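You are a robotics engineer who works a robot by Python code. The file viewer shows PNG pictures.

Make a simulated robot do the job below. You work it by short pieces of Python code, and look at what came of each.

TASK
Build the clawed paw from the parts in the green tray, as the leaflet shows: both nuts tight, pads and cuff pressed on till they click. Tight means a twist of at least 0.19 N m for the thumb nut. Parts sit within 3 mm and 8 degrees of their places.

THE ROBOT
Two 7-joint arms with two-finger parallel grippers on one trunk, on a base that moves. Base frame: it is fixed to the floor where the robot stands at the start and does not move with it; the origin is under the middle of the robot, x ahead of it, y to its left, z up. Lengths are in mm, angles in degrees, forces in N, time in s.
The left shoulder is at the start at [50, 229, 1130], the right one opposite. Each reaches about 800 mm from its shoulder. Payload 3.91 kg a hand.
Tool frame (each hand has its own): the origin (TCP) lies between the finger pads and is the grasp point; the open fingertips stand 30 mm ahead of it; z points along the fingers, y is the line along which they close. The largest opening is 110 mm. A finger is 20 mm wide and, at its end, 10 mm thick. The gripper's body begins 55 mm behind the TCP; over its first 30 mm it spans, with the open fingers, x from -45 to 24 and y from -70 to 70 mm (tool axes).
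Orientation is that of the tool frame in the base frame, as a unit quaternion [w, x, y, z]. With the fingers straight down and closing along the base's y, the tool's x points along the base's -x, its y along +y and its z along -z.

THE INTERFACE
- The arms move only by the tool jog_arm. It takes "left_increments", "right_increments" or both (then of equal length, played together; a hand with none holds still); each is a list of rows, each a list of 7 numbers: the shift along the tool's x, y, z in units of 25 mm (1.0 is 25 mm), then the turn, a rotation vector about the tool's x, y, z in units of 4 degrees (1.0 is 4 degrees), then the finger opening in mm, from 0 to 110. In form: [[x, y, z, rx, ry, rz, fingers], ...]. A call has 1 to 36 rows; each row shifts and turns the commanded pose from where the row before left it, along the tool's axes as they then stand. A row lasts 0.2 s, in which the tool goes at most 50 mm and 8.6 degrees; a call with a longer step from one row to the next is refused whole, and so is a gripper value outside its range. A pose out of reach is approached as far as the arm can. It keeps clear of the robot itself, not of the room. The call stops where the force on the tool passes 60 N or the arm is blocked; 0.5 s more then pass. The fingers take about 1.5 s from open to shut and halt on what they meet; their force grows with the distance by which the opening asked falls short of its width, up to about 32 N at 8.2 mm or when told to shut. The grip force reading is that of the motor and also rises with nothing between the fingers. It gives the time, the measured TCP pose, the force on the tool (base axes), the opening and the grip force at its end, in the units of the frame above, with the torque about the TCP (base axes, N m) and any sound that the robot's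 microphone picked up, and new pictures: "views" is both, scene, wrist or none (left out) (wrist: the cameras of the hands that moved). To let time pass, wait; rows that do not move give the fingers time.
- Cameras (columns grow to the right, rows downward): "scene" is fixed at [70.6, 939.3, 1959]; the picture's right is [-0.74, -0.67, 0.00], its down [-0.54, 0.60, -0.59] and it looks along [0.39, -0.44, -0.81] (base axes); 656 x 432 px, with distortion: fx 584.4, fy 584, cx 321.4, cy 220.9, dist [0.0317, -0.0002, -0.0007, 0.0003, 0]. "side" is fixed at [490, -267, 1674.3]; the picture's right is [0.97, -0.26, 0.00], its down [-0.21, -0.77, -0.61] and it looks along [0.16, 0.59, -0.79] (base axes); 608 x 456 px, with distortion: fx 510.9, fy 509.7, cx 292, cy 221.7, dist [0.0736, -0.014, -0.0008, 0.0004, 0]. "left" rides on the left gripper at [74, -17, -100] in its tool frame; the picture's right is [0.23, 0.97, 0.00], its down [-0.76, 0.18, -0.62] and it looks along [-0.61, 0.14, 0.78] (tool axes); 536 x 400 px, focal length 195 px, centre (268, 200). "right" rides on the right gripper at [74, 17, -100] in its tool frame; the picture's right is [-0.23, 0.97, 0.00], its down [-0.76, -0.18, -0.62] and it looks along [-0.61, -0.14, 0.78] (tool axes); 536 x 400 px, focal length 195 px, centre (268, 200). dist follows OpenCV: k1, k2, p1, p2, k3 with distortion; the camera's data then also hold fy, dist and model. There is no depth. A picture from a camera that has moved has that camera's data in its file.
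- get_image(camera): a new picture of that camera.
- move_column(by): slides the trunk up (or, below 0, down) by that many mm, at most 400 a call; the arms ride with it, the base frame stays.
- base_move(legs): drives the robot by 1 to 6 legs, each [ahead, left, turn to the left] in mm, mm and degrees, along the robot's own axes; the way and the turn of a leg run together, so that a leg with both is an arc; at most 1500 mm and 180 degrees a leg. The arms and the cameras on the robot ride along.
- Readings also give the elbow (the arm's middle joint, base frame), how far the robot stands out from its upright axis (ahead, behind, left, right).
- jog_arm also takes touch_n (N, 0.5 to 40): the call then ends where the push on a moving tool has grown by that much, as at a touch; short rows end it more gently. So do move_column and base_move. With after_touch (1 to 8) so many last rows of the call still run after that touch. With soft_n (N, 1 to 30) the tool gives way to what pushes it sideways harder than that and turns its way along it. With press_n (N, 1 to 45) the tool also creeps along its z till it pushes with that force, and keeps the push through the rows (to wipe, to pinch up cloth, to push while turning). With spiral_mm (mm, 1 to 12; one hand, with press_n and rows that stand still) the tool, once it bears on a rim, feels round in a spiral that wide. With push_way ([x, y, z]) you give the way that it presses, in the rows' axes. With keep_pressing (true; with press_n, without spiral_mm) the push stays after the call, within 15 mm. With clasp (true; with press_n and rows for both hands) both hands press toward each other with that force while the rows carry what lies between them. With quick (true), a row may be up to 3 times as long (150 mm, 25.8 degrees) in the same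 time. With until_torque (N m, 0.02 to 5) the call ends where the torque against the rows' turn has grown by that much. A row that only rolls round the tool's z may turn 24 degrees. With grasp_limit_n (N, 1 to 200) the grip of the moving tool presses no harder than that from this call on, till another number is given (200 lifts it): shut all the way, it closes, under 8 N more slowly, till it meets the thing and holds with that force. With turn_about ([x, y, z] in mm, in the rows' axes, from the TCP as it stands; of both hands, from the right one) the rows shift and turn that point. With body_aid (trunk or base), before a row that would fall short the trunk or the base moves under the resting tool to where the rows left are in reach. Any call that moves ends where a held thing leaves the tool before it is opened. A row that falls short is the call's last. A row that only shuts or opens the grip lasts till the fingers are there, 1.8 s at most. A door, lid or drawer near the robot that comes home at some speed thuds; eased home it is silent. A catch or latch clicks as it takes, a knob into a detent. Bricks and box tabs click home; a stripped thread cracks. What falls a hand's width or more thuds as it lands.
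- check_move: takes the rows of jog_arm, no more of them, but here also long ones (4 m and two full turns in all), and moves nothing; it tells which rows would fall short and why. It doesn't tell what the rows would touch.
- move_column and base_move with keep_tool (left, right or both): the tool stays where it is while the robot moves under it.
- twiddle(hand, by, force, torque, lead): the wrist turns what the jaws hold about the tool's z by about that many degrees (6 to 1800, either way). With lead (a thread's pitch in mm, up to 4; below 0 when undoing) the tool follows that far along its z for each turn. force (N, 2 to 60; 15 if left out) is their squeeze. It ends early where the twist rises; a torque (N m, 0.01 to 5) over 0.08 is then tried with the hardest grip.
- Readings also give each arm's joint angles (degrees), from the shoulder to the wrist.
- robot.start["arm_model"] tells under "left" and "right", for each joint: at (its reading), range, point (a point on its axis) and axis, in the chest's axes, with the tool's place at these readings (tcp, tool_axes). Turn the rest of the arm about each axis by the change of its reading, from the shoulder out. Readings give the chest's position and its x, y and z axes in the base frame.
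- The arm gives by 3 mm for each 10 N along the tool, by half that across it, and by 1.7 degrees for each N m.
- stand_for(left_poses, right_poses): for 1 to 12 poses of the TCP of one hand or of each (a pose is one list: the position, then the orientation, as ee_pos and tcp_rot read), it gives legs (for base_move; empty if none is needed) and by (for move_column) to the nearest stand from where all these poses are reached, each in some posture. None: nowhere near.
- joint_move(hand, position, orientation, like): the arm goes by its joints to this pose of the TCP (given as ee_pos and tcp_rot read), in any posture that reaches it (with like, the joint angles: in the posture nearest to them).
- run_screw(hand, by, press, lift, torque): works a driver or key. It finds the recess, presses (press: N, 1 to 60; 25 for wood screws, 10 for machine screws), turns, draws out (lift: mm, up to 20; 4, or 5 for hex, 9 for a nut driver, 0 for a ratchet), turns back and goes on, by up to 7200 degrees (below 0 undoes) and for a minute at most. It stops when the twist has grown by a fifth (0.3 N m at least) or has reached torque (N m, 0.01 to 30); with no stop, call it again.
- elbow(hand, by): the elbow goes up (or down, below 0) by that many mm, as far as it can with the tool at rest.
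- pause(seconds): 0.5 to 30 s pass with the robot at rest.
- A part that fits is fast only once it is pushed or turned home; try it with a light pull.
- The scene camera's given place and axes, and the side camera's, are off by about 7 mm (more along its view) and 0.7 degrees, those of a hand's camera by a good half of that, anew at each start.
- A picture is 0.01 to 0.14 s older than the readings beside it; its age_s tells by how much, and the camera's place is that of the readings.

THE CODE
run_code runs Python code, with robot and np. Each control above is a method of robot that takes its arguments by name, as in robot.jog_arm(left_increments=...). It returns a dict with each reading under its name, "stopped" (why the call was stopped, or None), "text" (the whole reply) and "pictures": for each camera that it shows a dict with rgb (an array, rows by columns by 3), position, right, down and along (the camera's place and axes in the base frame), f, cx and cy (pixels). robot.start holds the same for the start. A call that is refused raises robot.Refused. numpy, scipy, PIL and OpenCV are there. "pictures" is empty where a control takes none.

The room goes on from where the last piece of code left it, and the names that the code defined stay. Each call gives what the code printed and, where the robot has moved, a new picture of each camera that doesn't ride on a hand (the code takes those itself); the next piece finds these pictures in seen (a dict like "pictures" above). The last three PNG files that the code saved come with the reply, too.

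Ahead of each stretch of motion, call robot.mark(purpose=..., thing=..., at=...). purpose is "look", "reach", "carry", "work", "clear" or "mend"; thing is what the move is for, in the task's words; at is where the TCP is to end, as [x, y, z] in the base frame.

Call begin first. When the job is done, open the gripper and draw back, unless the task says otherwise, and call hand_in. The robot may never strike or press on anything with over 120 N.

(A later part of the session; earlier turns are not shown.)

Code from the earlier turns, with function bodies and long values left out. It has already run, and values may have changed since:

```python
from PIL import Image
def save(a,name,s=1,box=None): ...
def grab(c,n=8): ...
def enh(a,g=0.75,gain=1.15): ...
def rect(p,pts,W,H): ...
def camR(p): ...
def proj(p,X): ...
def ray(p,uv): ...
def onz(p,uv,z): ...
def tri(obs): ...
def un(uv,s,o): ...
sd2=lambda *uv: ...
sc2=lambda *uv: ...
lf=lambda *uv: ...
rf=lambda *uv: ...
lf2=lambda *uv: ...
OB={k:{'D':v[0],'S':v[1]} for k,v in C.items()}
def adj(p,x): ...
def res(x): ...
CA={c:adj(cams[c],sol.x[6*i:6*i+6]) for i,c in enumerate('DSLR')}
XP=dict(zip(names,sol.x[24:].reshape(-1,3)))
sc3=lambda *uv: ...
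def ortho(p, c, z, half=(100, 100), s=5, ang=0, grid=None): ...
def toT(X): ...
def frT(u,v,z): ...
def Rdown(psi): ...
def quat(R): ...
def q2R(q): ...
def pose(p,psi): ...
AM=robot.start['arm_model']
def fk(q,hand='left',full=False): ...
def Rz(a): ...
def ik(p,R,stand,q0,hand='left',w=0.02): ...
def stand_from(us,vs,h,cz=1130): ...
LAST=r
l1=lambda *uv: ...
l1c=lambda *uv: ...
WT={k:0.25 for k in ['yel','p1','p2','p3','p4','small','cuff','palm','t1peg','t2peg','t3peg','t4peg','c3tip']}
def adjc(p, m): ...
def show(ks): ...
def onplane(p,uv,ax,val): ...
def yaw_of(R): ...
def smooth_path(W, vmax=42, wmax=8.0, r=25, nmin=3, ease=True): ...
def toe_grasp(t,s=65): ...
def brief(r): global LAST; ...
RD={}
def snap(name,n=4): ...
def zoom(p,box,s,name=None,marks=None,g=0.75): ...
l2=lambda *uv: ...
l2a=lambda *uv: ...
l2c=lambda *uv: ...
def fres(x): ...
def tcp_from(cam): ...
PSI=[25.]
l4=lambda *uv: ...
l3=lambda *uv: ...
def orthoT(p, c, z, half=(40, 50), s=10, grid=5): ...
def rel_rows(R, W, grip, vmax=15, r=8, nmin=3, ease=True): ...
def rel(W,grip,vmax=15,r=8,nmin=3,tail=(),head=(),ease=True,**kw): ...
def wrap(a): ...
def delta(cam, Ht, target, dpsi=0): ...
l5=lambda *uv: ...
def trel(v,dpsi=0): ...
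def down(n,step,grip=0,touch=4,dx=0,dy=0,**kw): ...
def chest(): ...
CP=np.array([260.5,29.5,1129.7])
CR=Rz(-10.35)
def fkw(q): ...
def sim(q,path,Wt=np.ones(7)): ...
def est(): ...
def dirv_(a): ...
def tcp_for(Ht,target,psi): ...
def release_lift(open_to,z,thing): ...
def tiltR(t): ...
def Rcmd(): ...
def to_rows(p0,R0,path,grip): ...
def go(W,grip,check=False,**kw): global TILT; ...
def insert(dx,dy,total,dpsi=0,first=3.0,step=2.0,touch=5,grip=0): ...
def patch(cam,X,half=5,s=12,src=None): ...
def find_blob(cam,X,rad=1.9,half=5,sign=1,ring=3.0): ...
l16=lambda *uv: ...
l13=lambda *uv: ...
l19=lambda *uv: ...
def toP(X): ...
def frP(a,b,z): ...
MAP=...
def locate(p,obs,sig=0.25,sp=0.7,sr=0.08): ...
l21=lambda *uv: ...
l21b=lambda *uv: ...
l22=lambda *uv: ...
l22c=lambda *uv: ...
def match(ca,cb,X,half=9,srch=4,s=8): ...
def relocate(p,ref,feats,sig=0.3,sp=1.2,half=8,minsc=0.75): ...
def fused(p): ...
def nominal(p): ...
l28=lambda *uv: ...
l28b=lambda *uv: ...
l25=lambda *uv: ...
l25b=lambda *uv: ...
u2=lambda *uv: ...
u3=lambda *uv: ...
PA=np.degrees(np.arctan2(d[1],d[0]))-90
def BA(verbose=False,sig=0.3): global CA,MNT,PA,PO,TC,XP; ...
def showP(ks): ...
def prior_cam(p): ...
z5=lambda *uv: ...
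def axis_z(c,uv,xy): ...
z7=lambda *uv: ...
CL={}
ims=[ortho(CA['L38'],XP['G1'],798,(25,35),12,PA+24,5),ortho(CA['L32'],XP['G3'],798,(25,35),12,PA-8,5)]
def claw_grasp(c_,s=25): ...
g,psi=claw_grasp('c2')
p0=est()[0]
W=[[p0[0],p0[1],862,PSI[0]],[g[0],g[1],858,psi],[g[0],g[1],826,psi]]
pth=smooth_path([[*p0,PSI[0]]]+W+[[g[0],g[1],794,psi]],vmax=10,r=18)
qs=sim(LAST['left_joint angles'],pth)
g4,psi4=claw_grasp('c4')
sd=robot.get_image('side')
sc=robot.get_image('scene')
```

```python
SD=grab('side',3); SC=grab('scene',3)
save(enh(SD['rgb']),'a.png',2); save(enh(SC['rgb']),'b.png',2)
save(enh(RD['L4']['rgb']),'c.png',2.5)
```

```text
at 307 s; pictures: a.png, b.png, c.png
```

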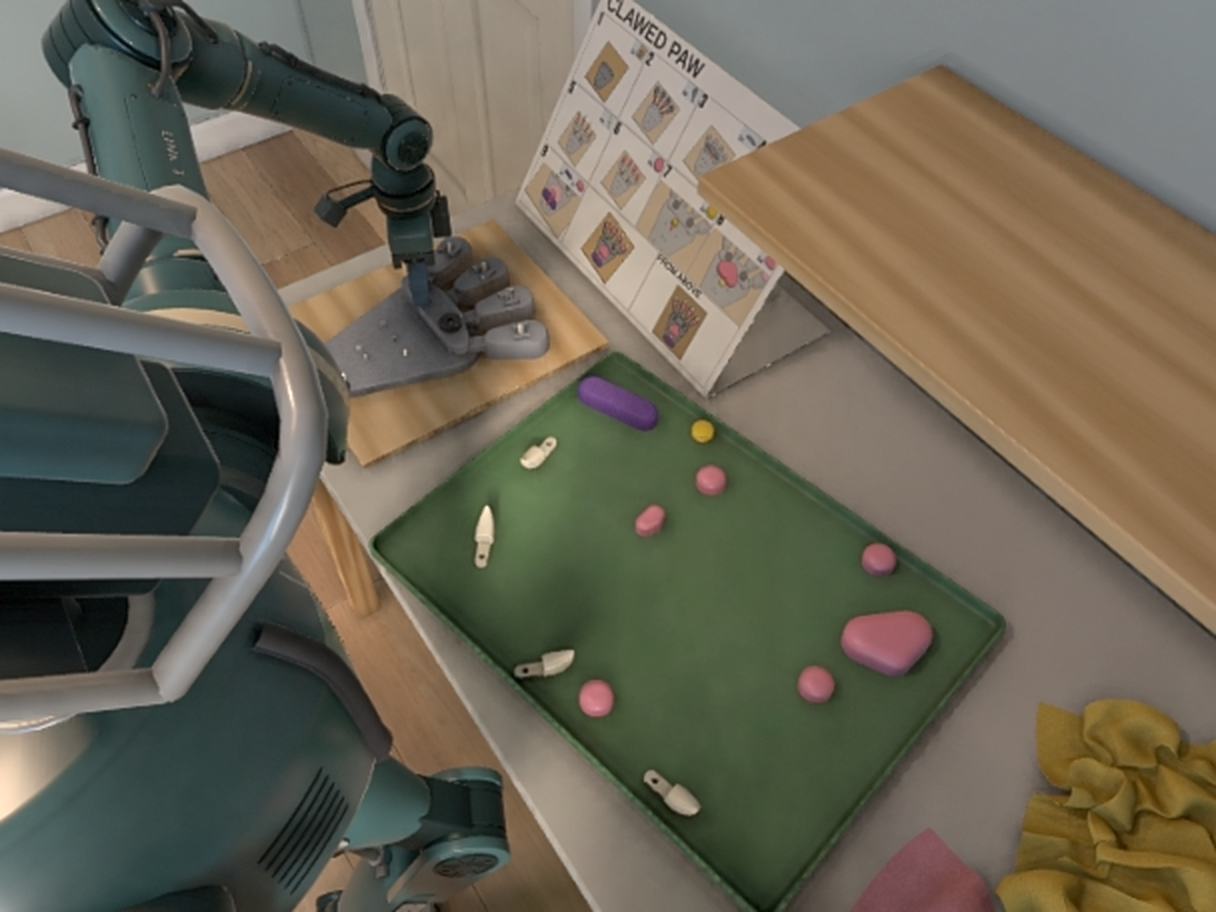

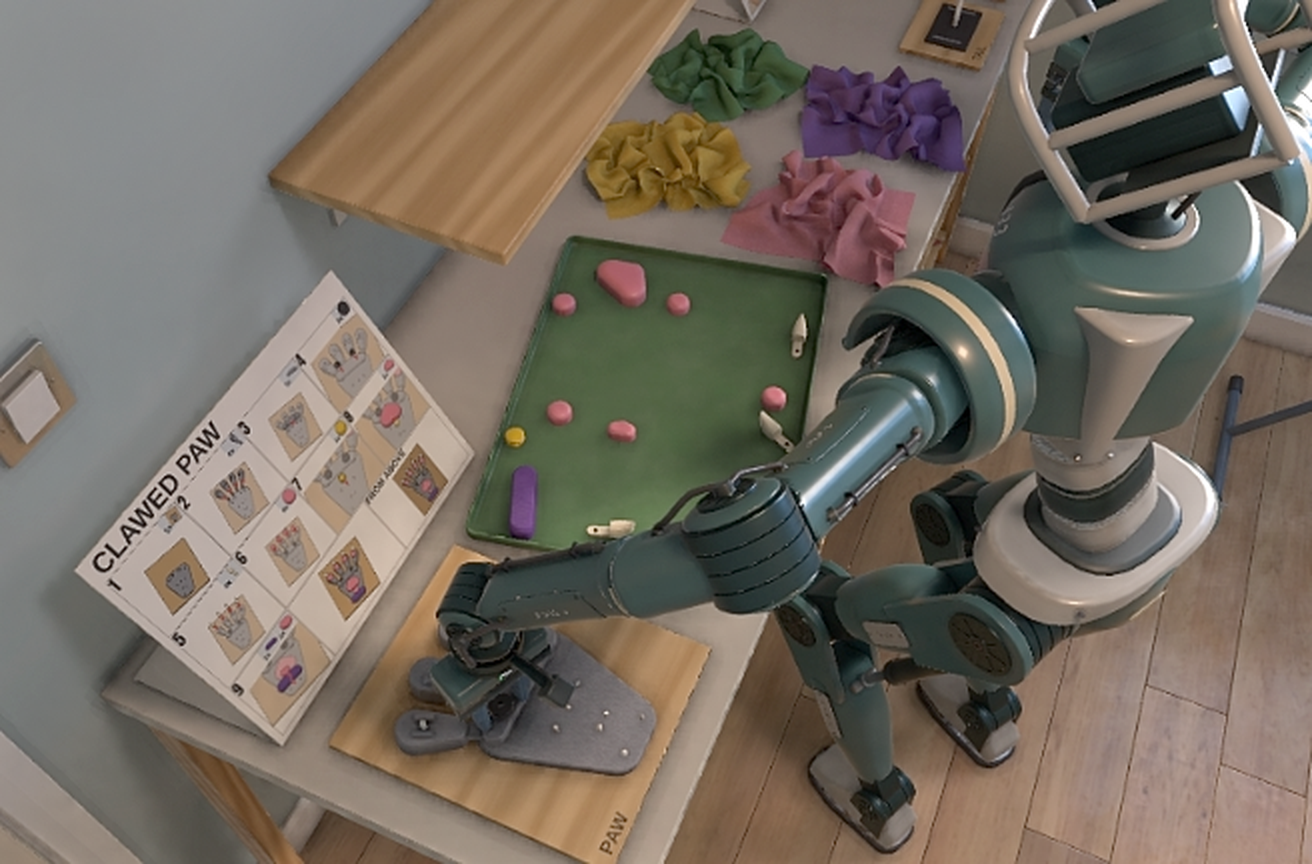

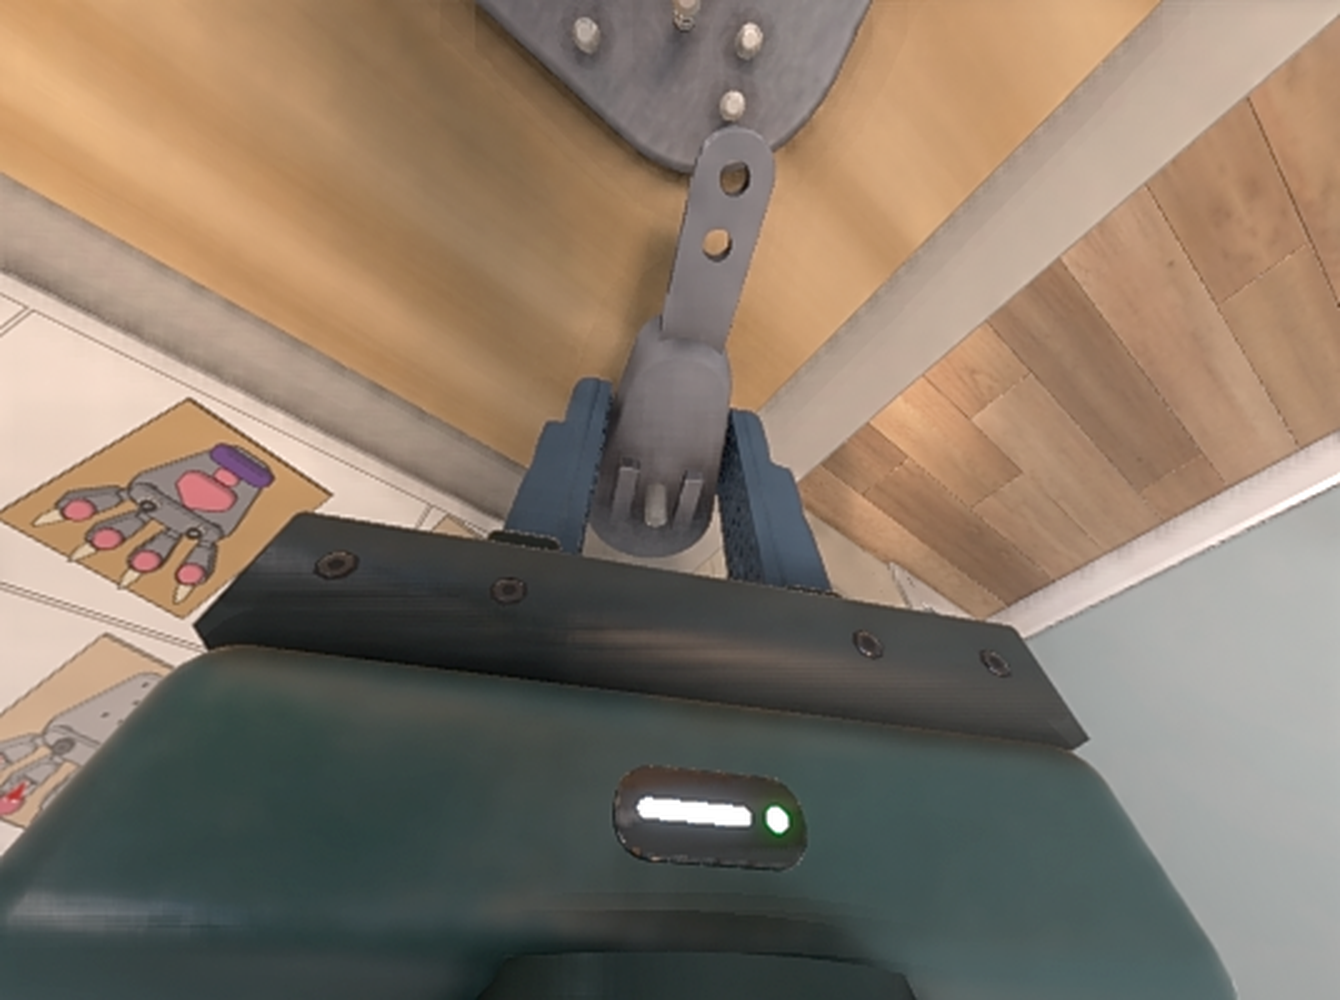

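```python
print(AM['left']['range']); print(CP,CR)
CP0=CP.copy()
def simchk(W,q0,h,start):
    global CP
    CP=CP0+[0,0,h]
    pth=smooth_path([start]+W); qs=sim(q0,pth)
    err=[np.linalg.norm(fkw(q)[0]-w[:3]) for q,w in zip(qs,pth)]
    lo,hi=np.array(AM['left']['range']).T
    mar=np.minimum(qs-lo,hi-qs).min(0); el=fkw(qs[-1])[2]
    CP=CP0.copy()
    return max(err),mar,qs[-1],el
q0=LAST['left_joint angles']
for h in [0,40,60,80]:
    st=[519.4,654.5,835.7+h,-6.1]
    print('h',h)
    for c_ in ['c2','c3','c4','c1']:
        g,ps=claw_grasp(c_)
        e,m,q,el=simchk([[519.4,654.5,max(860,835.7+h+1),-6.1],[g[0],g[1]+60,850,ps],[g[0],g[1],826,ps],[g[0],g[1],795,ps]],q0,h,st)
        print(c_,'err %.1f'%e,'margin',np.round(m),'q',np.round(q))
    for k_ in ['p1','p2','p3','p4','yel','palm','small','cuff']:
        g=XP[k_]; ps=20
        e,m,q,el=simchk([[519.4,654.5,max(860,835.7+h+1),-6.1],[g[0]-40,g[1]+20,845,ps],[g[0],g[1],826,ps],[g[0],g[1],795,ps]],q0,h,st)
        print(k_,'err %.1f'%e,'margin',np.round(m),'q',np.round(q),'elbow',np.round(el[3]))
```

```text
[[-66.0, 170.0], [-23.0, 147.0], [-147.0, 147.0], [2.0, 144.0], [-164.0, 164.0], [-115.0, 115.0], [-172.0, 172.0]]
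[ 260.5   29.5 1129.7] [[ 0.98  0.18  0.  ]
 [-0.18  0.98 -0.  ]
 [-0.    0.    1.  ]]
h 0
c2 err 6.9 margin [84. 22. 58.  0. 49. 52. 34.] q [ 18.  94. -61. 142.  56. -62. 138.]
c3 err 5.6 margin [95. 24. 58.  0. 49. 14. 91.] q [ 33.  51. -64. 135.  51. -98.  81.]
c4 err 0.0 margin [ 97.  25.  58.   6.  49.   8. 141.] q [  48.   21.  -70.  106.   53. -101.   28.]
c1 err 0.0 margin [107.  27.  58.  19.  49.  54.  58.] q [  41.   97.  -76.  123.   74.  -58. -101.]
p1 err 0.0 margin [ 99.  28.  58.  34.  49.  25. 115.] q [ 43.  59. -51.  91.  68. -86.  55.] elbow [ 521.  477. 1011.]
p2 err 0.0 margin [100.  28.  58.  36.  49.  18. 117.] q [ 63.  23. -57.  46.  58. -87.  47.] elbow [ 632.  301. 1009.]
p3 err 0.0 margin [97. 27. 58. 21. 49. 12. 90.] q [ 54.  23. -60.  79.  56. -95.  75.] elbow [609. 308. 968.]
p4 err 16.6 margin [95. 23. 58.  0. 49.  9. 63.] q [  38.   41.  -65.  126.   52. -101.  103.] elbow [540. 403. 940.]
yel err 0.0 margin [100.  28.  58.  41.  49.  28. 126.] q [ 43.  63. -51.  83.  71. -83.  45.] elbow [ 511.  491. 1026.]
palm err 0.0 margin [ 98.  27.  58.  29.  49.  15. 105.] q [ 62.  17. -59.  53.  56. -90.  59.] elbow [631. 270. 998.]
small err 0.0 margin [ 96.  27.  58.  20.  49.  28. 101.] q [ 35.  66. -52. 111.  66. -85.  70.] elbow [ 491.  501. 1021.]
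cuff err 0.0 margin [ 98.  28.  58.  37.  49.  44. 128.] q [ 32.  83. -54.  97.  81. -70.  44.] elbow [ 443.  540. 1092.]
h 40
c2 err 0.0 margin [92. 27. 57.  4. 50. 54. 33.] q [ 26.  88. -75. 136.  49. -60. 139.]
c3 err 0.0 margin [97. 27. 57.  3. 50. 22. 91.] q [ 34.  51. -72. 130.  47. -90.  81.]
c4 err 0.0 margin [ 99.  28.  57.   9.  51.  15. 142.] q [ 47.  21. -74. 102.  51. -95.  27.]
c1 err 0.0 margin [106.  30.  57.  23.  50.  58.  60.] q [ 40.  92. -81. 119.  69. -54. -99.]
p1 err 0.0 margin [100.  30.  58.  36.  50.  33. 115.] q [ 44.  58. -59.  87.  68. -79.  55.] elbow [ 526.  472. 1049.]
p2 err 0.0 margin [101.  30.  58.  37.  50.  25. 117.] q [ 63.  20. -62.  39.  61. -81.  45.] elbow [ 631.  288. 1043.]
p3 err 0.0 margin [99. 30. 58. 23. 50. 19. 91.] q [ 53.  23. -65.  74.  56. -89.  75.] elbow [ 606.  306. 1003.]
p4 err 0.0 margin [96. 27. 57.  1. 50. 17. 64.] q [ 38.  42. -71. 122.  49. -93. 103.] elbow [539. 406. 981.]
yel err 0.0 margin [102.  30.  58.  43.  50.  36. 126.] q [ 45.  62. -59.  79.  72. -76.  44.] elbow [ 517.  486. 1063.]
palm err 0.0 margin [100.  30.  58.  31.  50.  22. 105.] q [ 61.  15. -63.  46.  58. -83.  57.] elbow [ 628.  260. 1031.]
small err 0.0 margin [ 98.  30.  58.  23.  50.  35. 101.] q [ 37.  65. -61. 107.  64. -78.  70.] elbow [ 496.  497. 1058.]
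cuff err 0.0 margin [101.  30.  58.  40.  50.  49. 128.] q [ 36.  80. -63.  93.  80. -64.  43.] elbow [ 453.  534. 1118.]
h 60
c2 err 0.0 margin [92. 28. 57.  6. 50. 55. 32.] q [ 27.  85. -79. 133.  47. -59. 140.]
c3 err 0.0 margin [97. 28. 57.  5. 50. 25. 91.] q [ 33.  51. -75. 128.  45. -87.  80.]
c4 err 0.0 margin [ 98.  29.  57.  10.  51.  17. 143.] q [ 46.  21. -76.  99.  49. -92.  26.]
c1 err 0.0 margin [106.  30.  57.  25.  50.  61.  61.] q [ 40.  90. -83. 116.  67. -52. -98.]
p1 err 0.0 margin [100.  30.  58.  37.  50.  36. 115.] q [ 44.  57. -62.  85.  67. -76.  55.] elbow [ 527.  468. 1064.]
p2 err 0.0 margin [101.  30.  58.  32.  50.  27. 118.] q [ 62.  18. -63.  34.  61. -78.  43.] elbow [ 631.  276. 1059.]
p3 err 0.0 margin [99. 30. 58. 24. 50. 21. 91.] q [ 53.  22. -66.  72.  55. -86.  74.] elbow [ 603.  302. 1017.]
p4 err 0.0 margin [96. 28. 57.  3. 50. 20. 65.] q [ 37.  41. -73. 119.  47. -90. 102.] elbow [536. 406. 998.]
yel err 0.0 margin [102.  30.  58.  44.  50.  39. 126.] q [ 45.  61. -62.  77.  72. -73.  44.] elbow [ 520.  481. 1077.]
palm err 0.0 margin [100.  30.  58.  32.  50.  24. 106.] q [ 60.  14. -64.  43.  58. -80.  55.] elbow [ 626.  252. 1047.]
small err 0.0 margin [ 98.  30.  58.  24.  50.  38. 101.] q [ 37.  64. -64. 105.  63. -75.  70.] elbow [ 498.  493. 1073.]
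cuff err 0.0 margin [101.  30.  58.  41.  50.  51. 129.] q [ 36.  78. -66.  91.  79. -62.  43.] elbow [ 458.  531. 1130.]
h 80
c2 err 0.0 margin [92. 29. 57.  9. 50. 57. 31.] q [ 28.  83. -82. 130.  44. -57. 141.]
c3 err 0.0 margin [97. 28. 57.  7. 50. 29. 92.] q [ 33.  50. -77. 125.  43. -84.  80.]
c4 err 0.0 margin [ 98.  29.  57.  12.  51.  20. 143.] q [ 45.  21. -77.  97.  48. -89.  25.]
c1 err 0.0 margin [105.  30.  57.  27.  50.  63.  62.] q [ 39.  87. -85. 113.  66. -50. -97.]
p1 err 0.0 margin [101.  30.  58.  38.  50.  38. 115.] q [ 44.  56. -64.  82.  67. -73.  54.] elbow [ 530.  464. 1079.]
p2 err 0.0 margin [101.  30.  58.  25.  50.  30. 118.] q [ 62.  15. -64.  27.  62. -74.  40.] elbow [ 631.  260. 1076.]
p3 err 0.0 margin [99. 30. 58. 25. 50. 24. 92.] q [ 52.  21. -67.  69.  55. -83.  73.] elbow [ 601.  297. 1032.]
p4 err 0.0 margin [96. 28. 57.  4. 50. 23. 66.] q [ 37.  41. -75. 116.  45. -87. 102.] elbow [ 533.  404. 1014.]
yel err 0.0 margin [102.  31.  58.  44.  50.  42. 126.] q [ 44.  59. -64.  74.  72. -70.  43.] elbow [ 523.  476. 1092.]
palm err 0.0 margin [100.  30.  58.  32.  50.  27. 107.] q [ 60.  12. -65.  38.  58. -77.  54.] elbow [ 624.  241. 1063.]
small err 0.0 margin [ 98.  30.  57.  25.  50.  40. 101.] q [ 37.  62. -66. 102.  62. -72.  70.] elbow [ 501.  489. 1088.]
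cuff err 0.0 margin [101.  31.  58.  43.  50.  54. 129.] q [ 37.  76. -68.  88.  79. -59.  43.] elbow [ 464.  527. 1141.]
at 307 s; pictures: none, as the robot has not moved
```

```python
robot.mark(purpose='clear',thing='thumb nut',at=[519.4,654.5,895.7])
r=brief(robot.move_column(by=60))
print(r['chest position'], [k for k in r.keys()])
```

```text
t 307.9 p [520.1, 655.2, 895.4] psi -6.07 tilt [-0.91  0.16] F [0.3, 0.1, -0.7] T [-0.01, 0.01, 0.0] w 38.6 gf 0.1 q [42.8, 116.9, -90.1, 91.3, 114.5, -49.2, -30.5] el [320.5, 539.6, 1274.9] cz 1189.6 | stop: None | 
[261.1, 29.6, 1189.6] ['stopped', 'text', 'time_s', 'left_ee_pos', 'left_tcp_rot', 'left_contact_force', 'left_ft_torque', 'left_grip_width', 'left_grip_force', 'left_joint angles', 'left_elbow', 'right_ee_pos', 'right_tcp_rot', 'right_contact_force', 'right_ft_torque', 'right_grip_width', 'right_grip_force', 'right_joint angles', 'right_elbow', 'trunk travel left (down, up)', 'robot x, y, heading', 'stands out', 'chest position', 'chest axes', 'pictures']
at 308 s; pictures: scene, side
```

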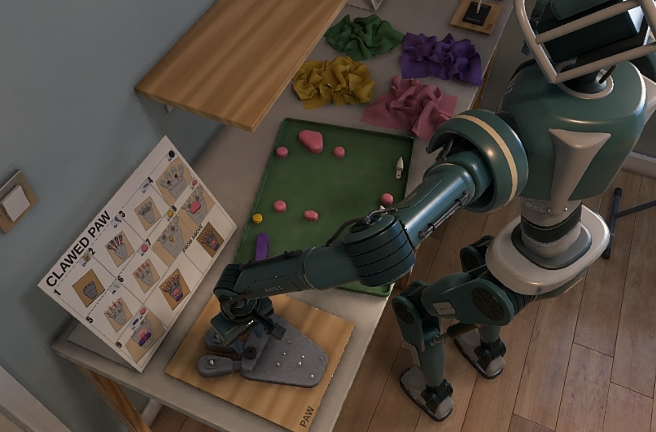

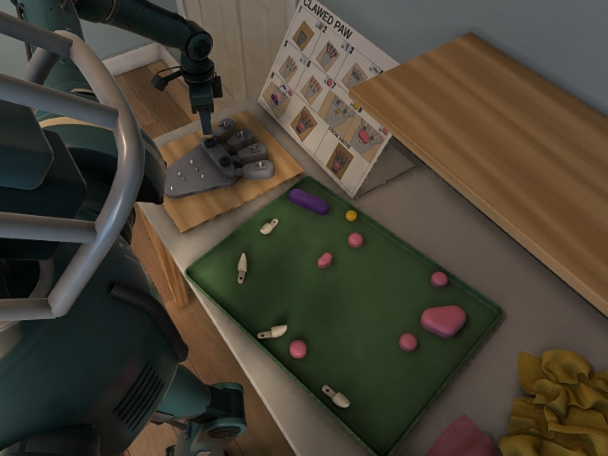

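```python
CP=CP0+np.array([0.3,0.05,59.9])
print(est()[0], LAST['left_ee_pos'])
L40=snap('L40',6); save(enh(L40['rgb']),'a.png',2.5)
c40=prior_cam(L40)
Image.fromarray(ortho(c40,frP(0,0,0),800,half=(130,150),s=3.5,ang=PA,grid=20)).save('b.png')
g,ps=claw_grasp('c2'); print(g,ps)
rows=go([[545,480,870,30],[g[0],g[1]+20,850,ps],[g[0],g[1],826,ps]],30,check=True,r=40)
```

```text
[520.2  654.98 895.88] [520.1, 655.2, 895.4]
L40 cam in tool [  74.43  -17.89 -100.44]
[526.08 313.45 766.22] 69.67763797543266
12 every row is in reach
at 308 s; pictures: scene, side, a.png, b.png
```

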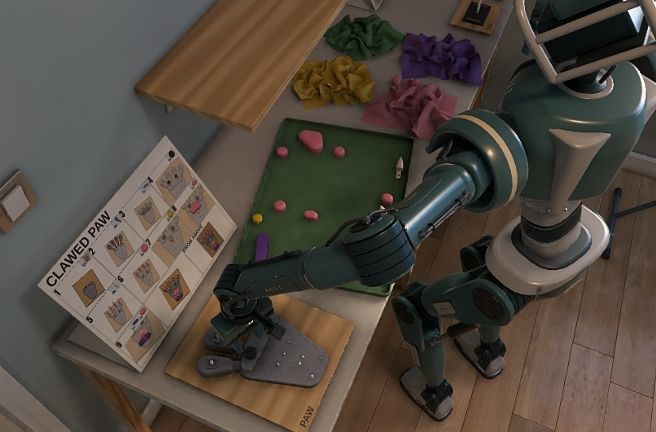

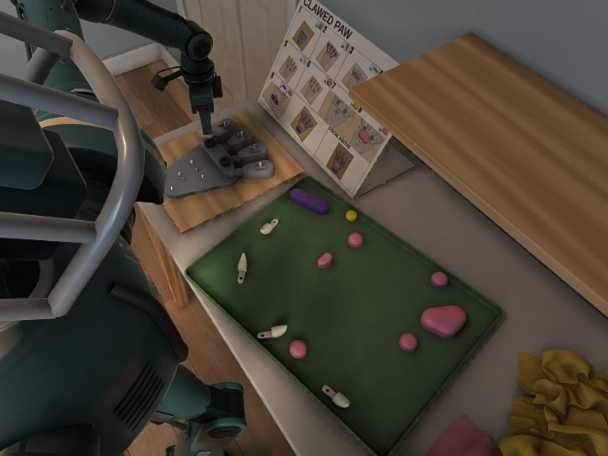

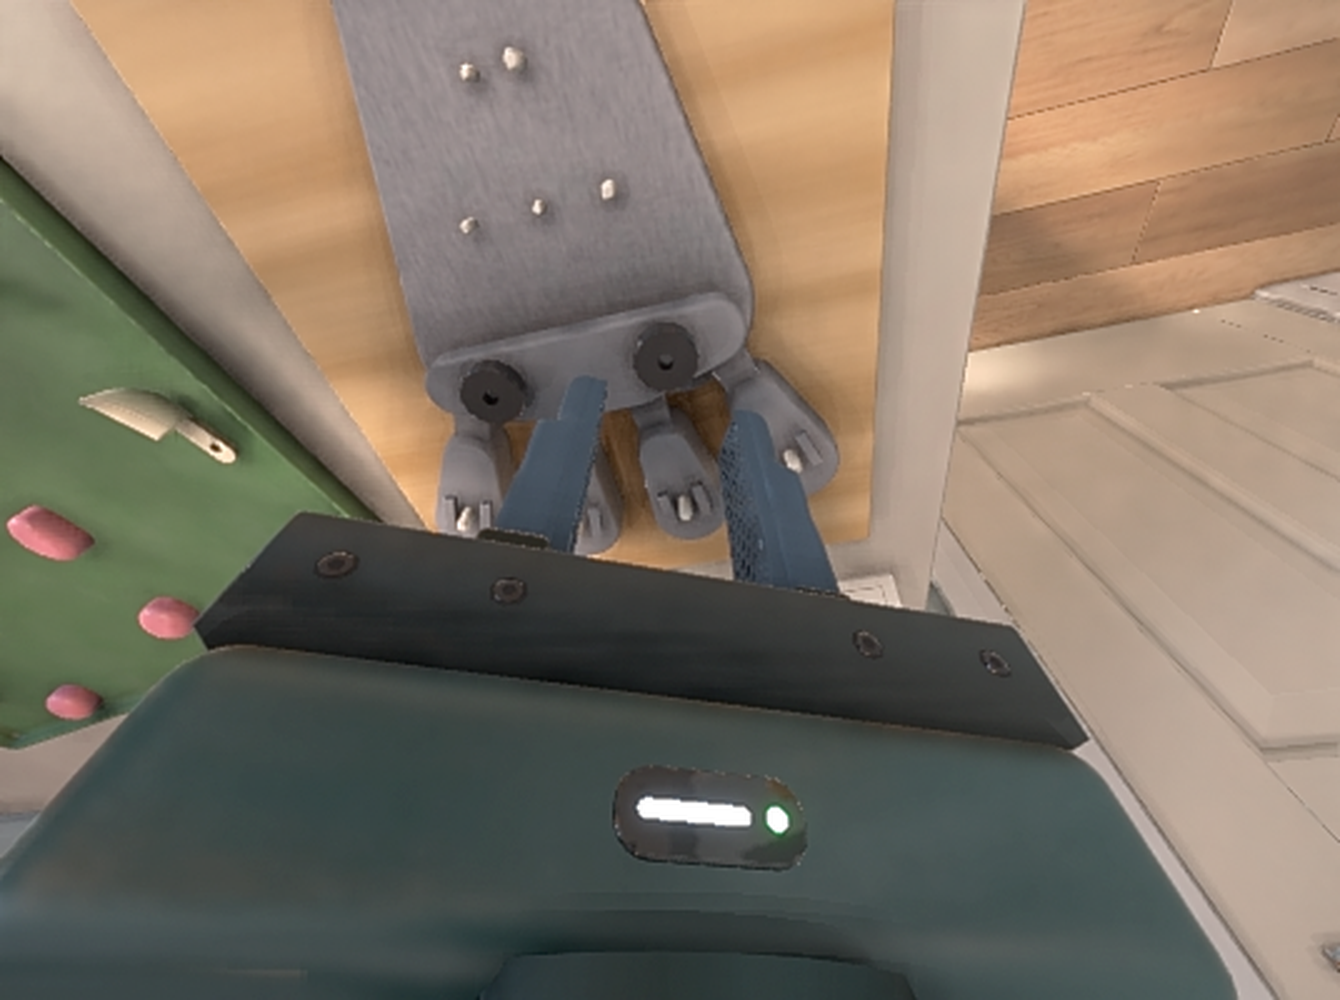

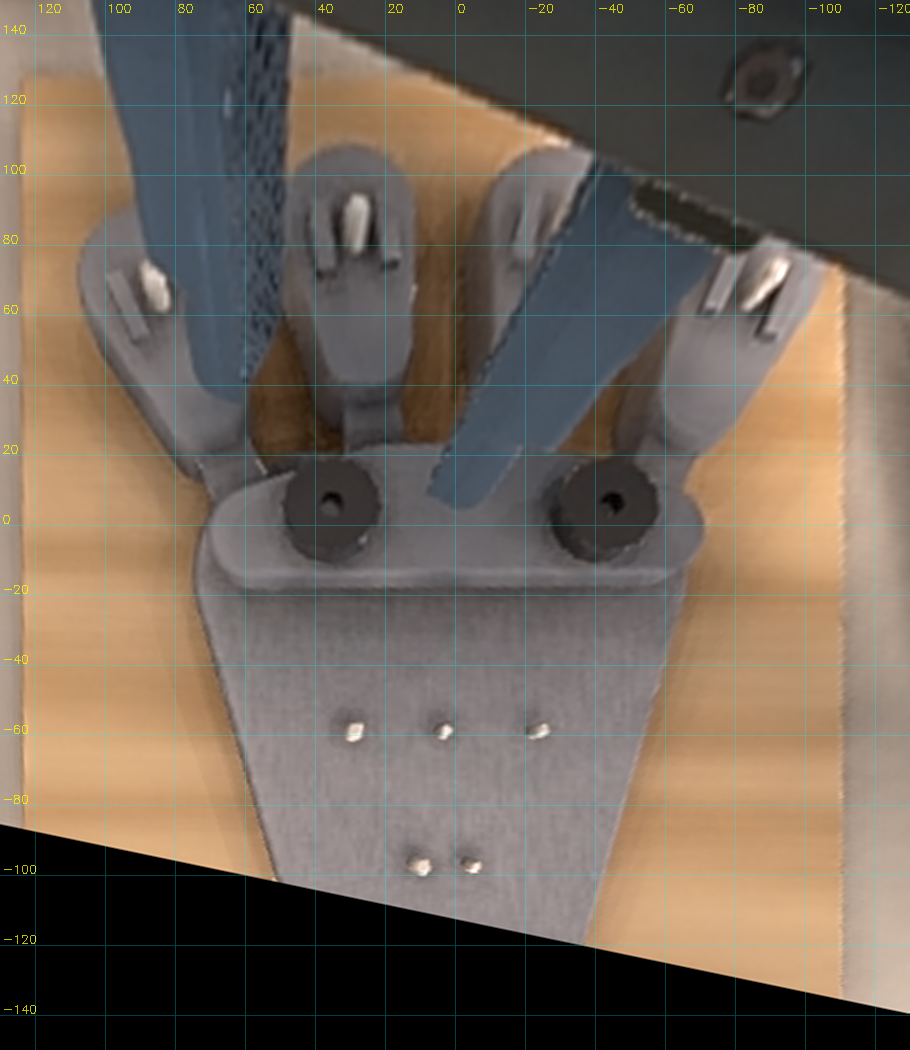

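```python
robot.mark(purpose='reach',thing='claw',at=[float(g[0]),float(g[1]),794.5])
r=go([[545,480,870,30],[g[0],g[1]+20,850,ps],[g[0],g[1],826,ps]],30,r=40)
L41=snap('L41',6); save(enh(L41['rgb']),'a.png',2.5)
P_,R_=fused(L41); print(P_)
Image.fromarray(np.hstack([orthoT(L41,(5,0),P_[2]-765.8,half=(30,45),s=10),orthoT(L41,(5,0),P_[2]-776,half=(30,45),s=10)])).save('b.png')
```

```text
t 310.8 p [526.0, 311.1, 826.9] psi 69.48 tilt [0.03 0.16] F [-0.3, -0.2, 0.5] T [0.02, 0.02, -0.02] w 29.8 gf 0.0 q [27.5, 89.5, -74.7, 138.7, 50.6, -61.6, 139.4] el [421.1, 546.9, 1173.5] cz 1189.5 | stop: None | left joints allow a turn about the tool's z of: [310.0, -30.0]
L41 cam in tool [ 72.57 -15.58 -99.11]
[525.44 311.88 826.21]
at 311 s; pictures: scene, side, a.png, b.png
```

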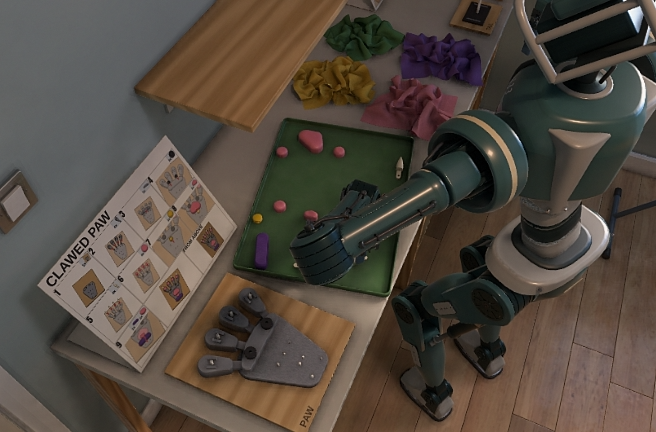

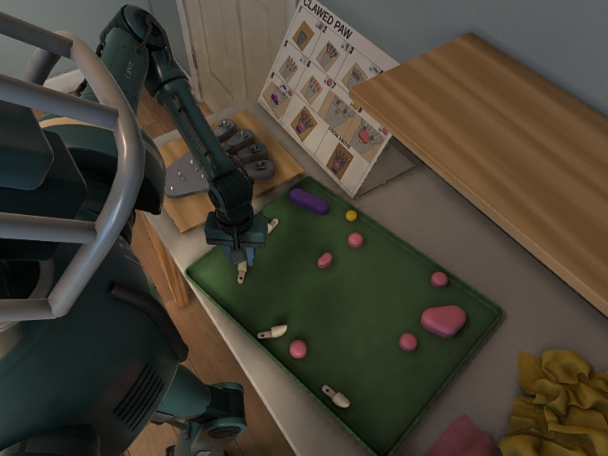

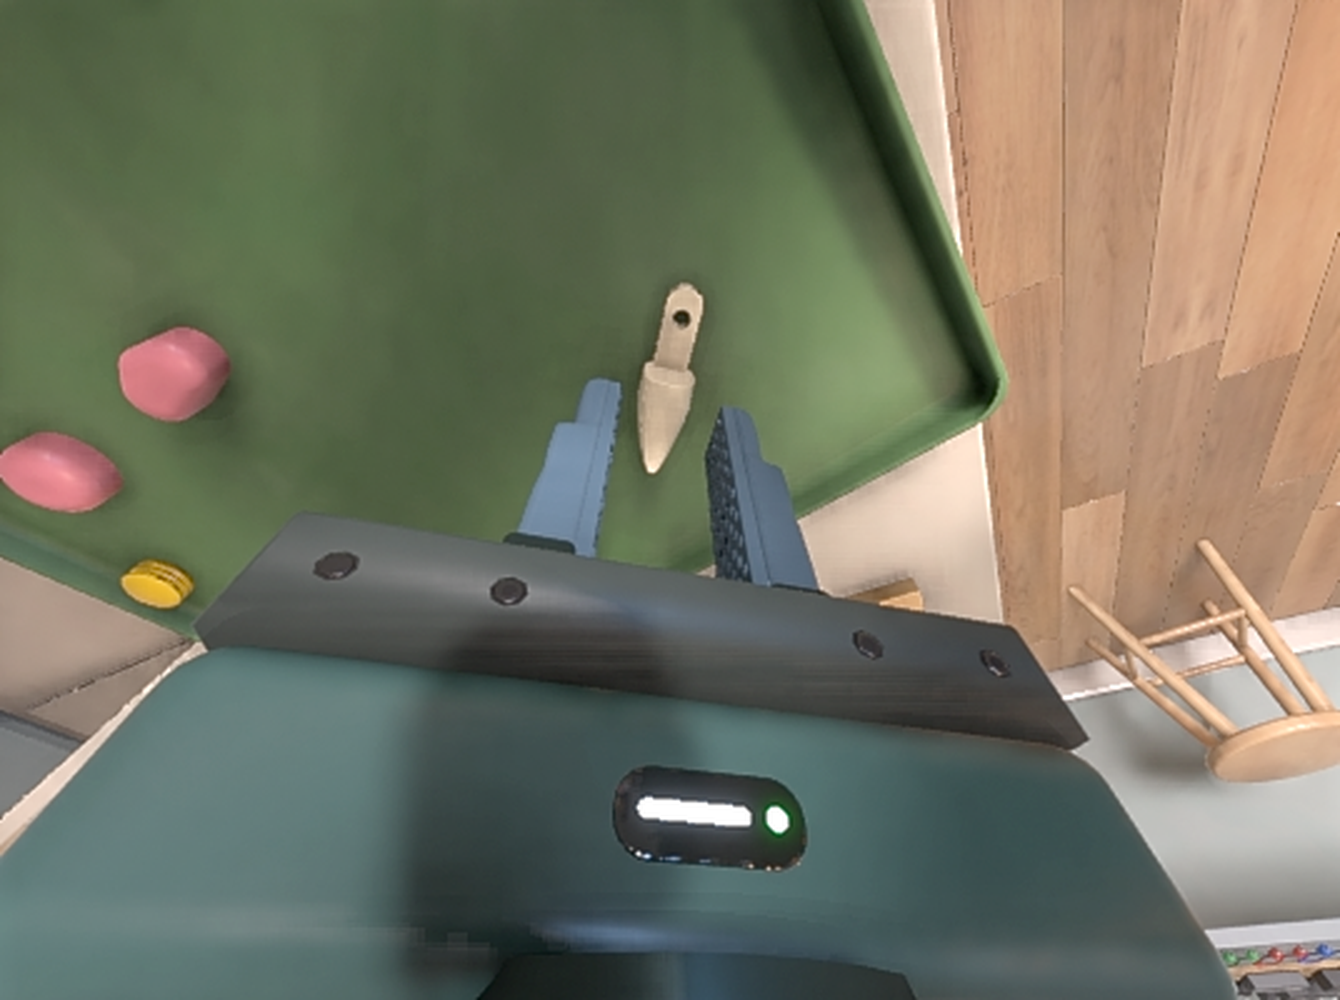

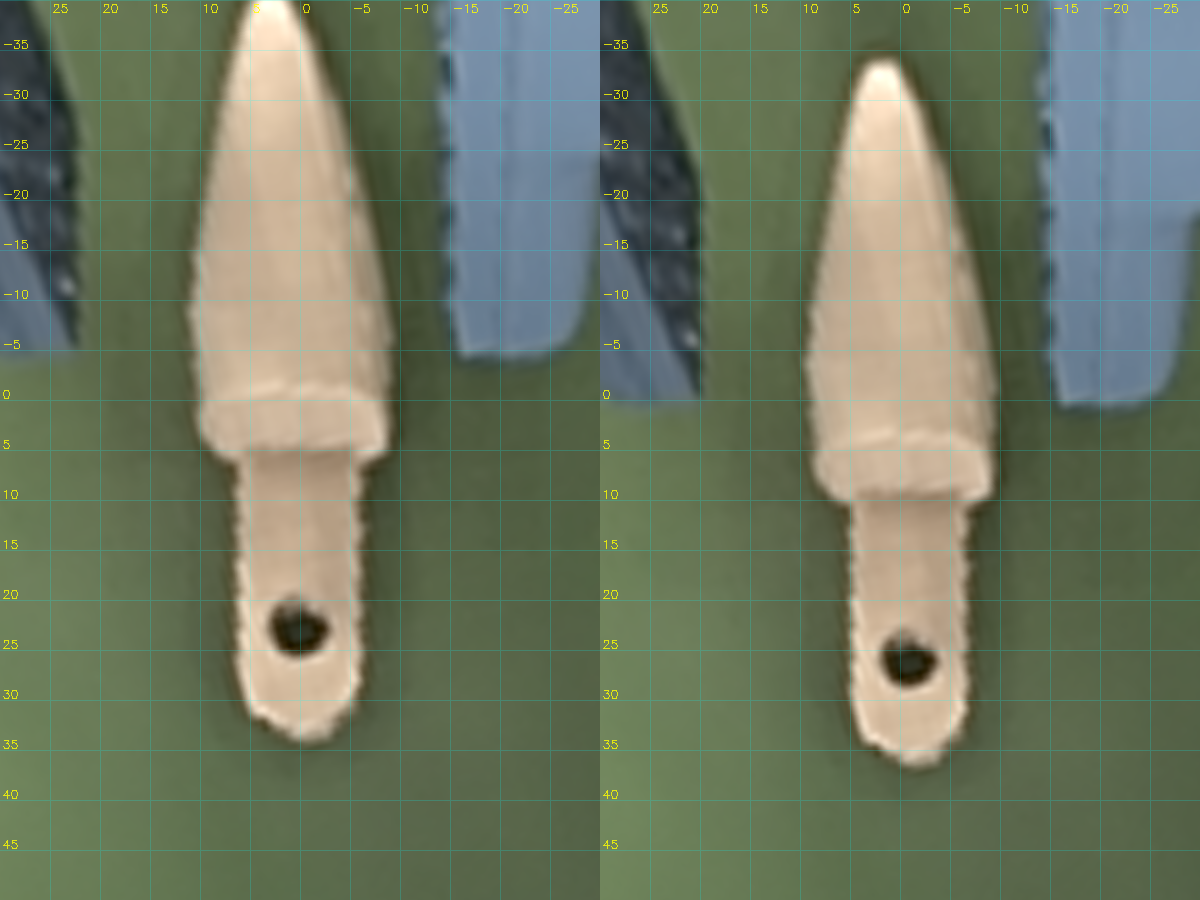

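```python
def descend_grip(dx,dy,ztarget,opening,dpsi=0,close=0,limit=None,touch=None):
    z=est()[0][2]; dz=z-ztarget
    fr=np.array([0.18,0.32,0.28,0.15,0.07]); lat=np.array([0.5,0.4,0.1,0,0])
    rows=[[dx*l/25,dy*l/25,dz*f/25,0,0,-dpsi*l/4,opening] for f,l in zip(fr,lat)]
    PSI[0]+=dpsi
    kw={}
    if limit: kw['grasp_limit_n']=limit
    if close is not None: rows+=[[0,0,0,0,0,0,close]]
    return brief(robot.jog_arm(left_increments=rows,views='none',**kw))
r=descend_grip(-2.2,0.2,794.8,30,limit=200)
L42=snap('L42',6); save(enh(L42['rgb']),'a.png',2.5)
P_,R_=fused(L42); print(P_,est()[0])
Image.fromarray(np.hstack([orthoT(L42,(5,0),P_[2]-765.8,half=(30,45),s=10),orthoT(L42,(25,0),P_[2]-765.8,half=(12,18),s=25,grid=2)])).save('b.png')
```

```text
t 312.6 p [525.5, 315.2, 793.9] psi 69.64 tilt [0.09 0.07] F [-0.2, 0.1, 0.6] T [-0.03, 0.01, 0.02] w 17.1 gf 32.1 q [24.9, 85.9, -76.6, 133.6, 46.5, -58.6, 140.0] el [430.0, 544.2, 1152.5] cz 1189.5 | stop: None | left joints allow a turn about the tool's z of: [310.0, -30.0]
L42 cam in tool [  73.6   -17.79 -100.5 ]
[525.72 315.08 793.87] [526.11 315.34 794.41]
at 313 s; pictures: scene, side, a.png, b.png
```

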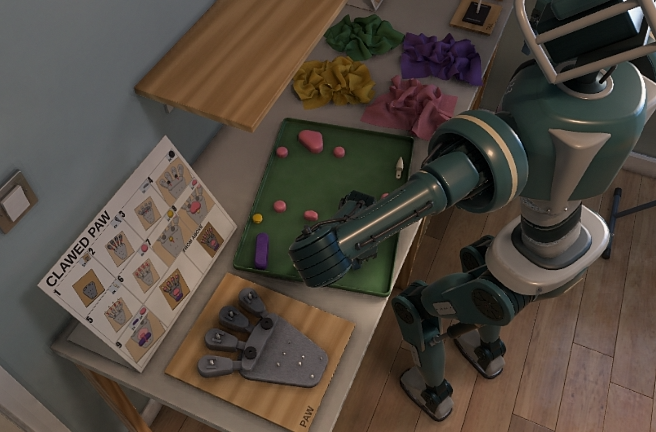

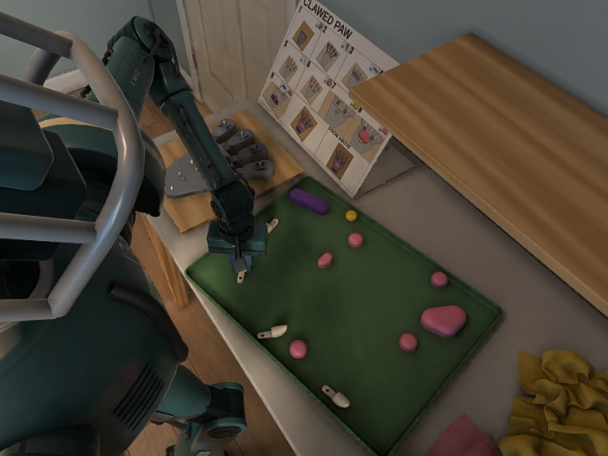

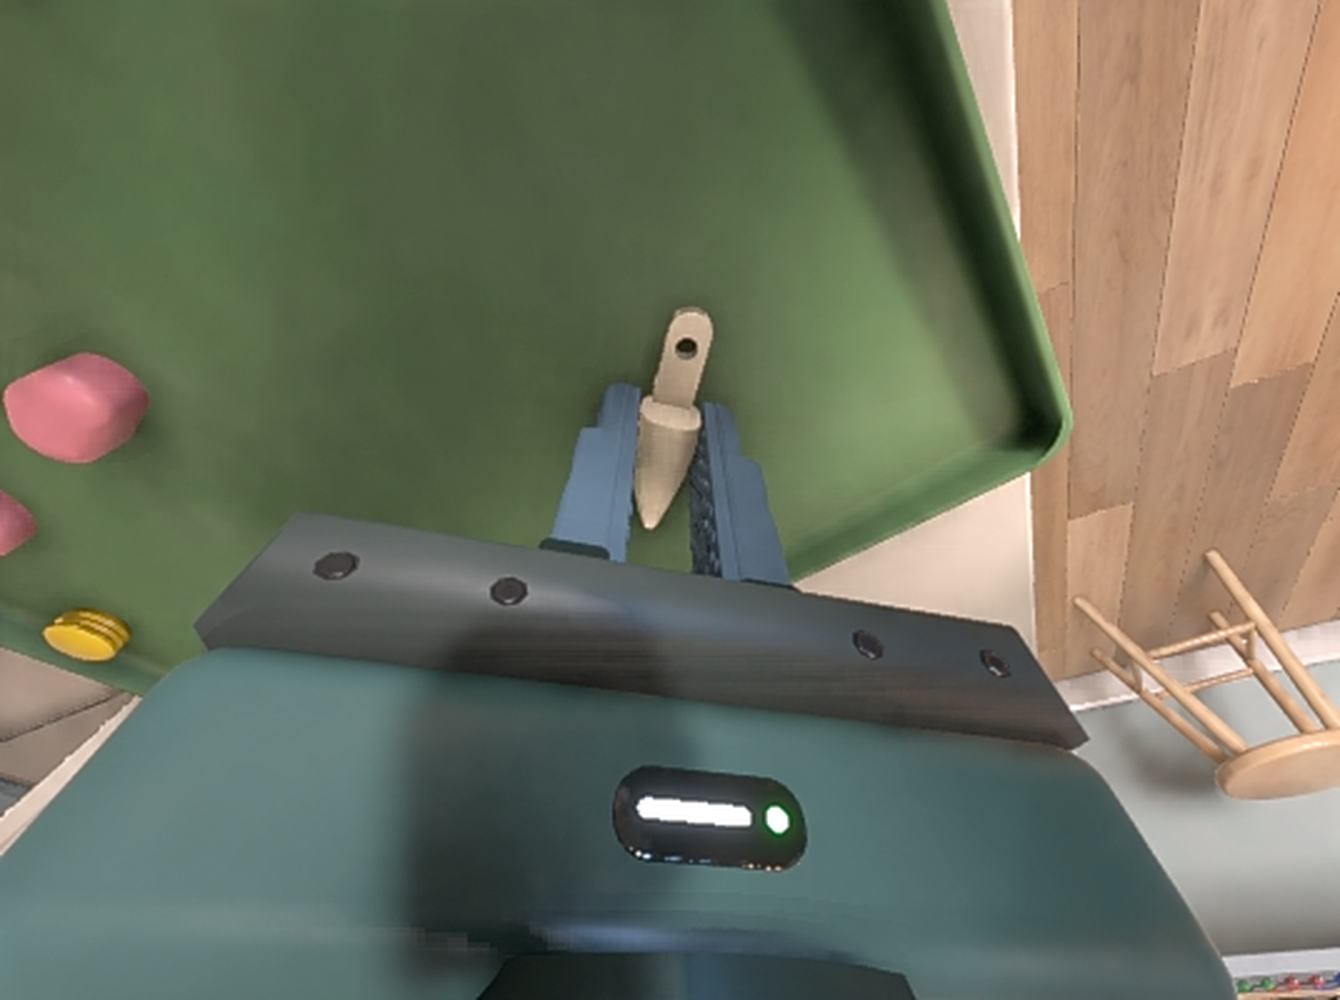

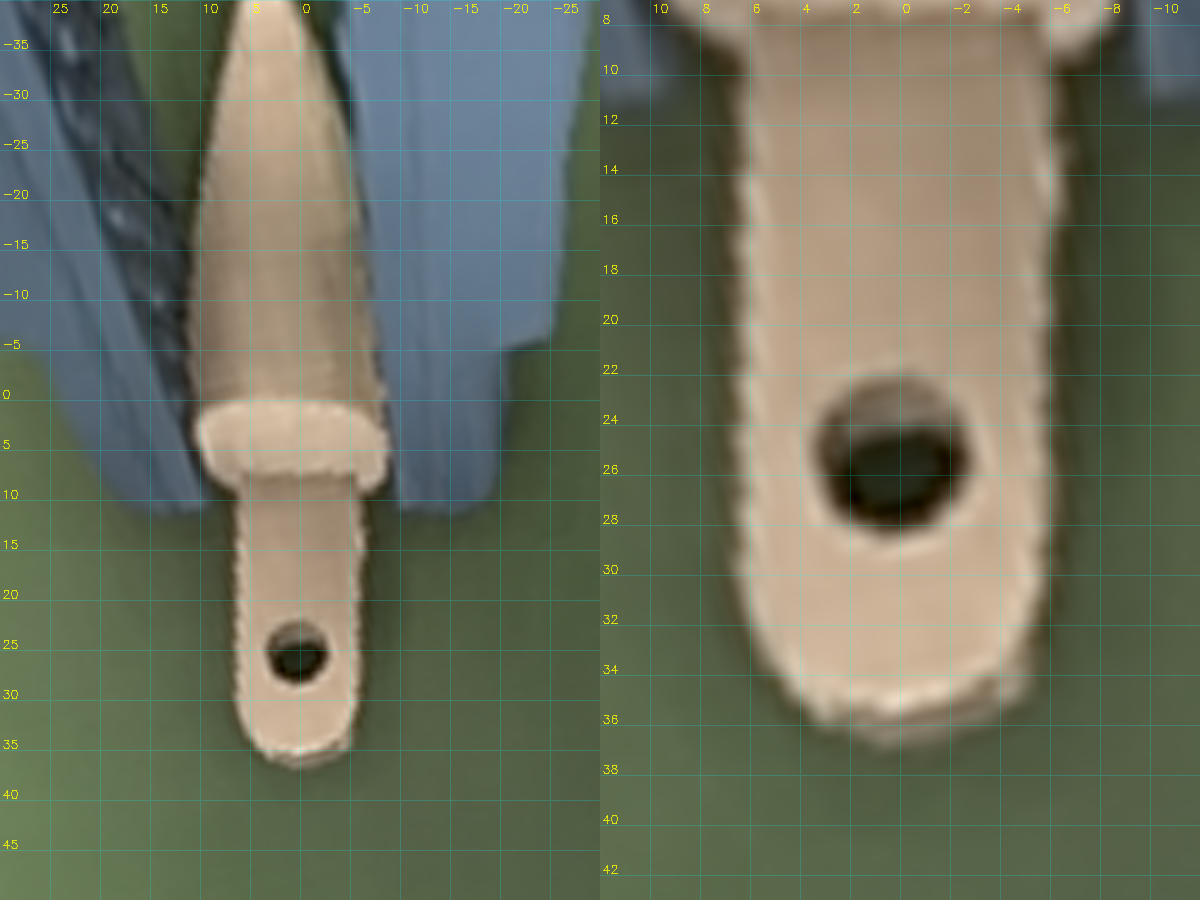

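```python
CH=np.array([25.2,0.35,28.1]); ps=44.0
xy=tcp_for(CH,XP['G1'],ps); print(xy)
p0=est()[0]
robot.mark(purpose='carry',thing='claw',at=[float(xy[0]),float(xy[1]),826.2])
W=[[p0[0],p0[1]+3,835,69.6],[560,470,866,60],[xy[0],xy[1]-10,866,ps],[xy[0],xy[1],849,ps]]
rows=go(W,0,check=True,r=30)
```

```text
[583.64 738.91]
14 every row is in reach
at 313 s; pictures: scene, side
```

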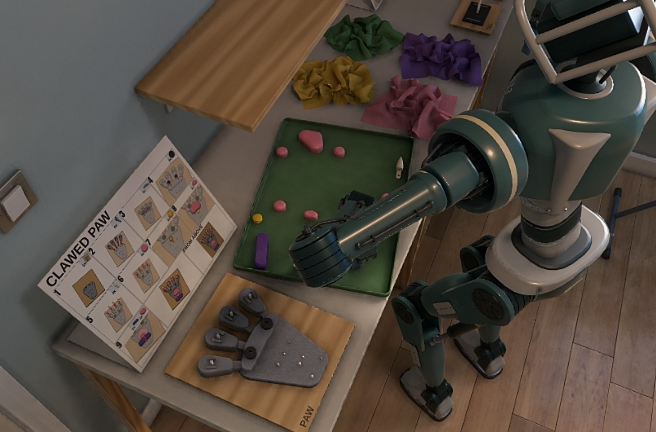

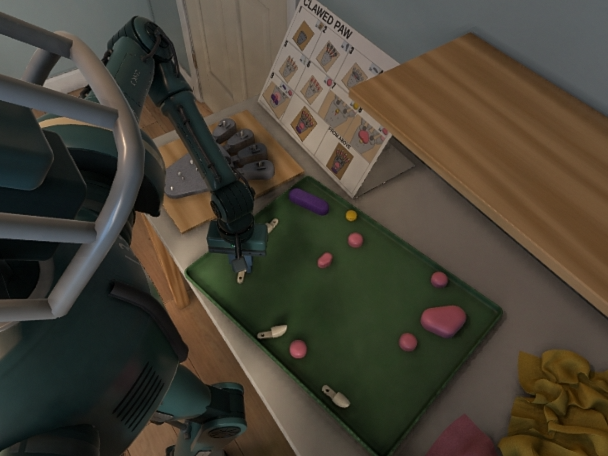

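```python
r=go(W,0,r=30)
L43=snap('L43',8); save(enh(L43['rgb']),'a.png',2.5)
P_,R_=fused(L43); print(P_,est()[0])
c43=prior_cam(L43)
Image.fromarray(np.hstack([orthoT(L43,(25,0),28.1,half=(18,24),s=16,grid=2),orthoT(L43,(25,0),P_[2]-798,half=(18,24),s=16,grid=2)])).save('b.png')
ks=['NL','NR','G2','G3','G4','TpL','TpM','TpR','TsL','TsR']
uv=proj(c43,[MAP[k] for k in ks]); print(dict(zip(ks,np.round(uv,1).tolist())))
zoom(L43,(130,0,380,200),5,'c.png',uv)
```

```text
t 315.8 p [583.4, 738.8, 848.7] psi 44.05 tilt [0.02 0.26] F [0.8, 0.4, 0.3] T [0.03, 0.0, 0.01] w 17.1 gf 32.1 q [37.7, 95.0, -85.4, 53.0, 126.3, -56.6, 1.6] el [404.9, 550.2, 1194.1] cz 1186.0 | stop: None | left joints allow a turn about the tool's z of: [170.0, -170.0]
L43 cam in tool [  72.94  -16.19 -100.29]
[583.27 739.39 848.58] [583.65 738.9  848.38]
{'NL': [282.0, -38.5], 'NR': [99.6, -268.9], 'G2': [191.5, 101.8], 'G3': [93.1, 30.7], 'G4': [-58.4, -126.6], 'TpL': [359.0, -221.3], 'TpM': [307.5, -323.7], 'TpR': [237.5, -488.2], 'TsL': [451.0, -605.3], 'TsR': [419.4, -761.9]}
at 316 s; pictures: scene, side, a.png, b.png, c.png
```

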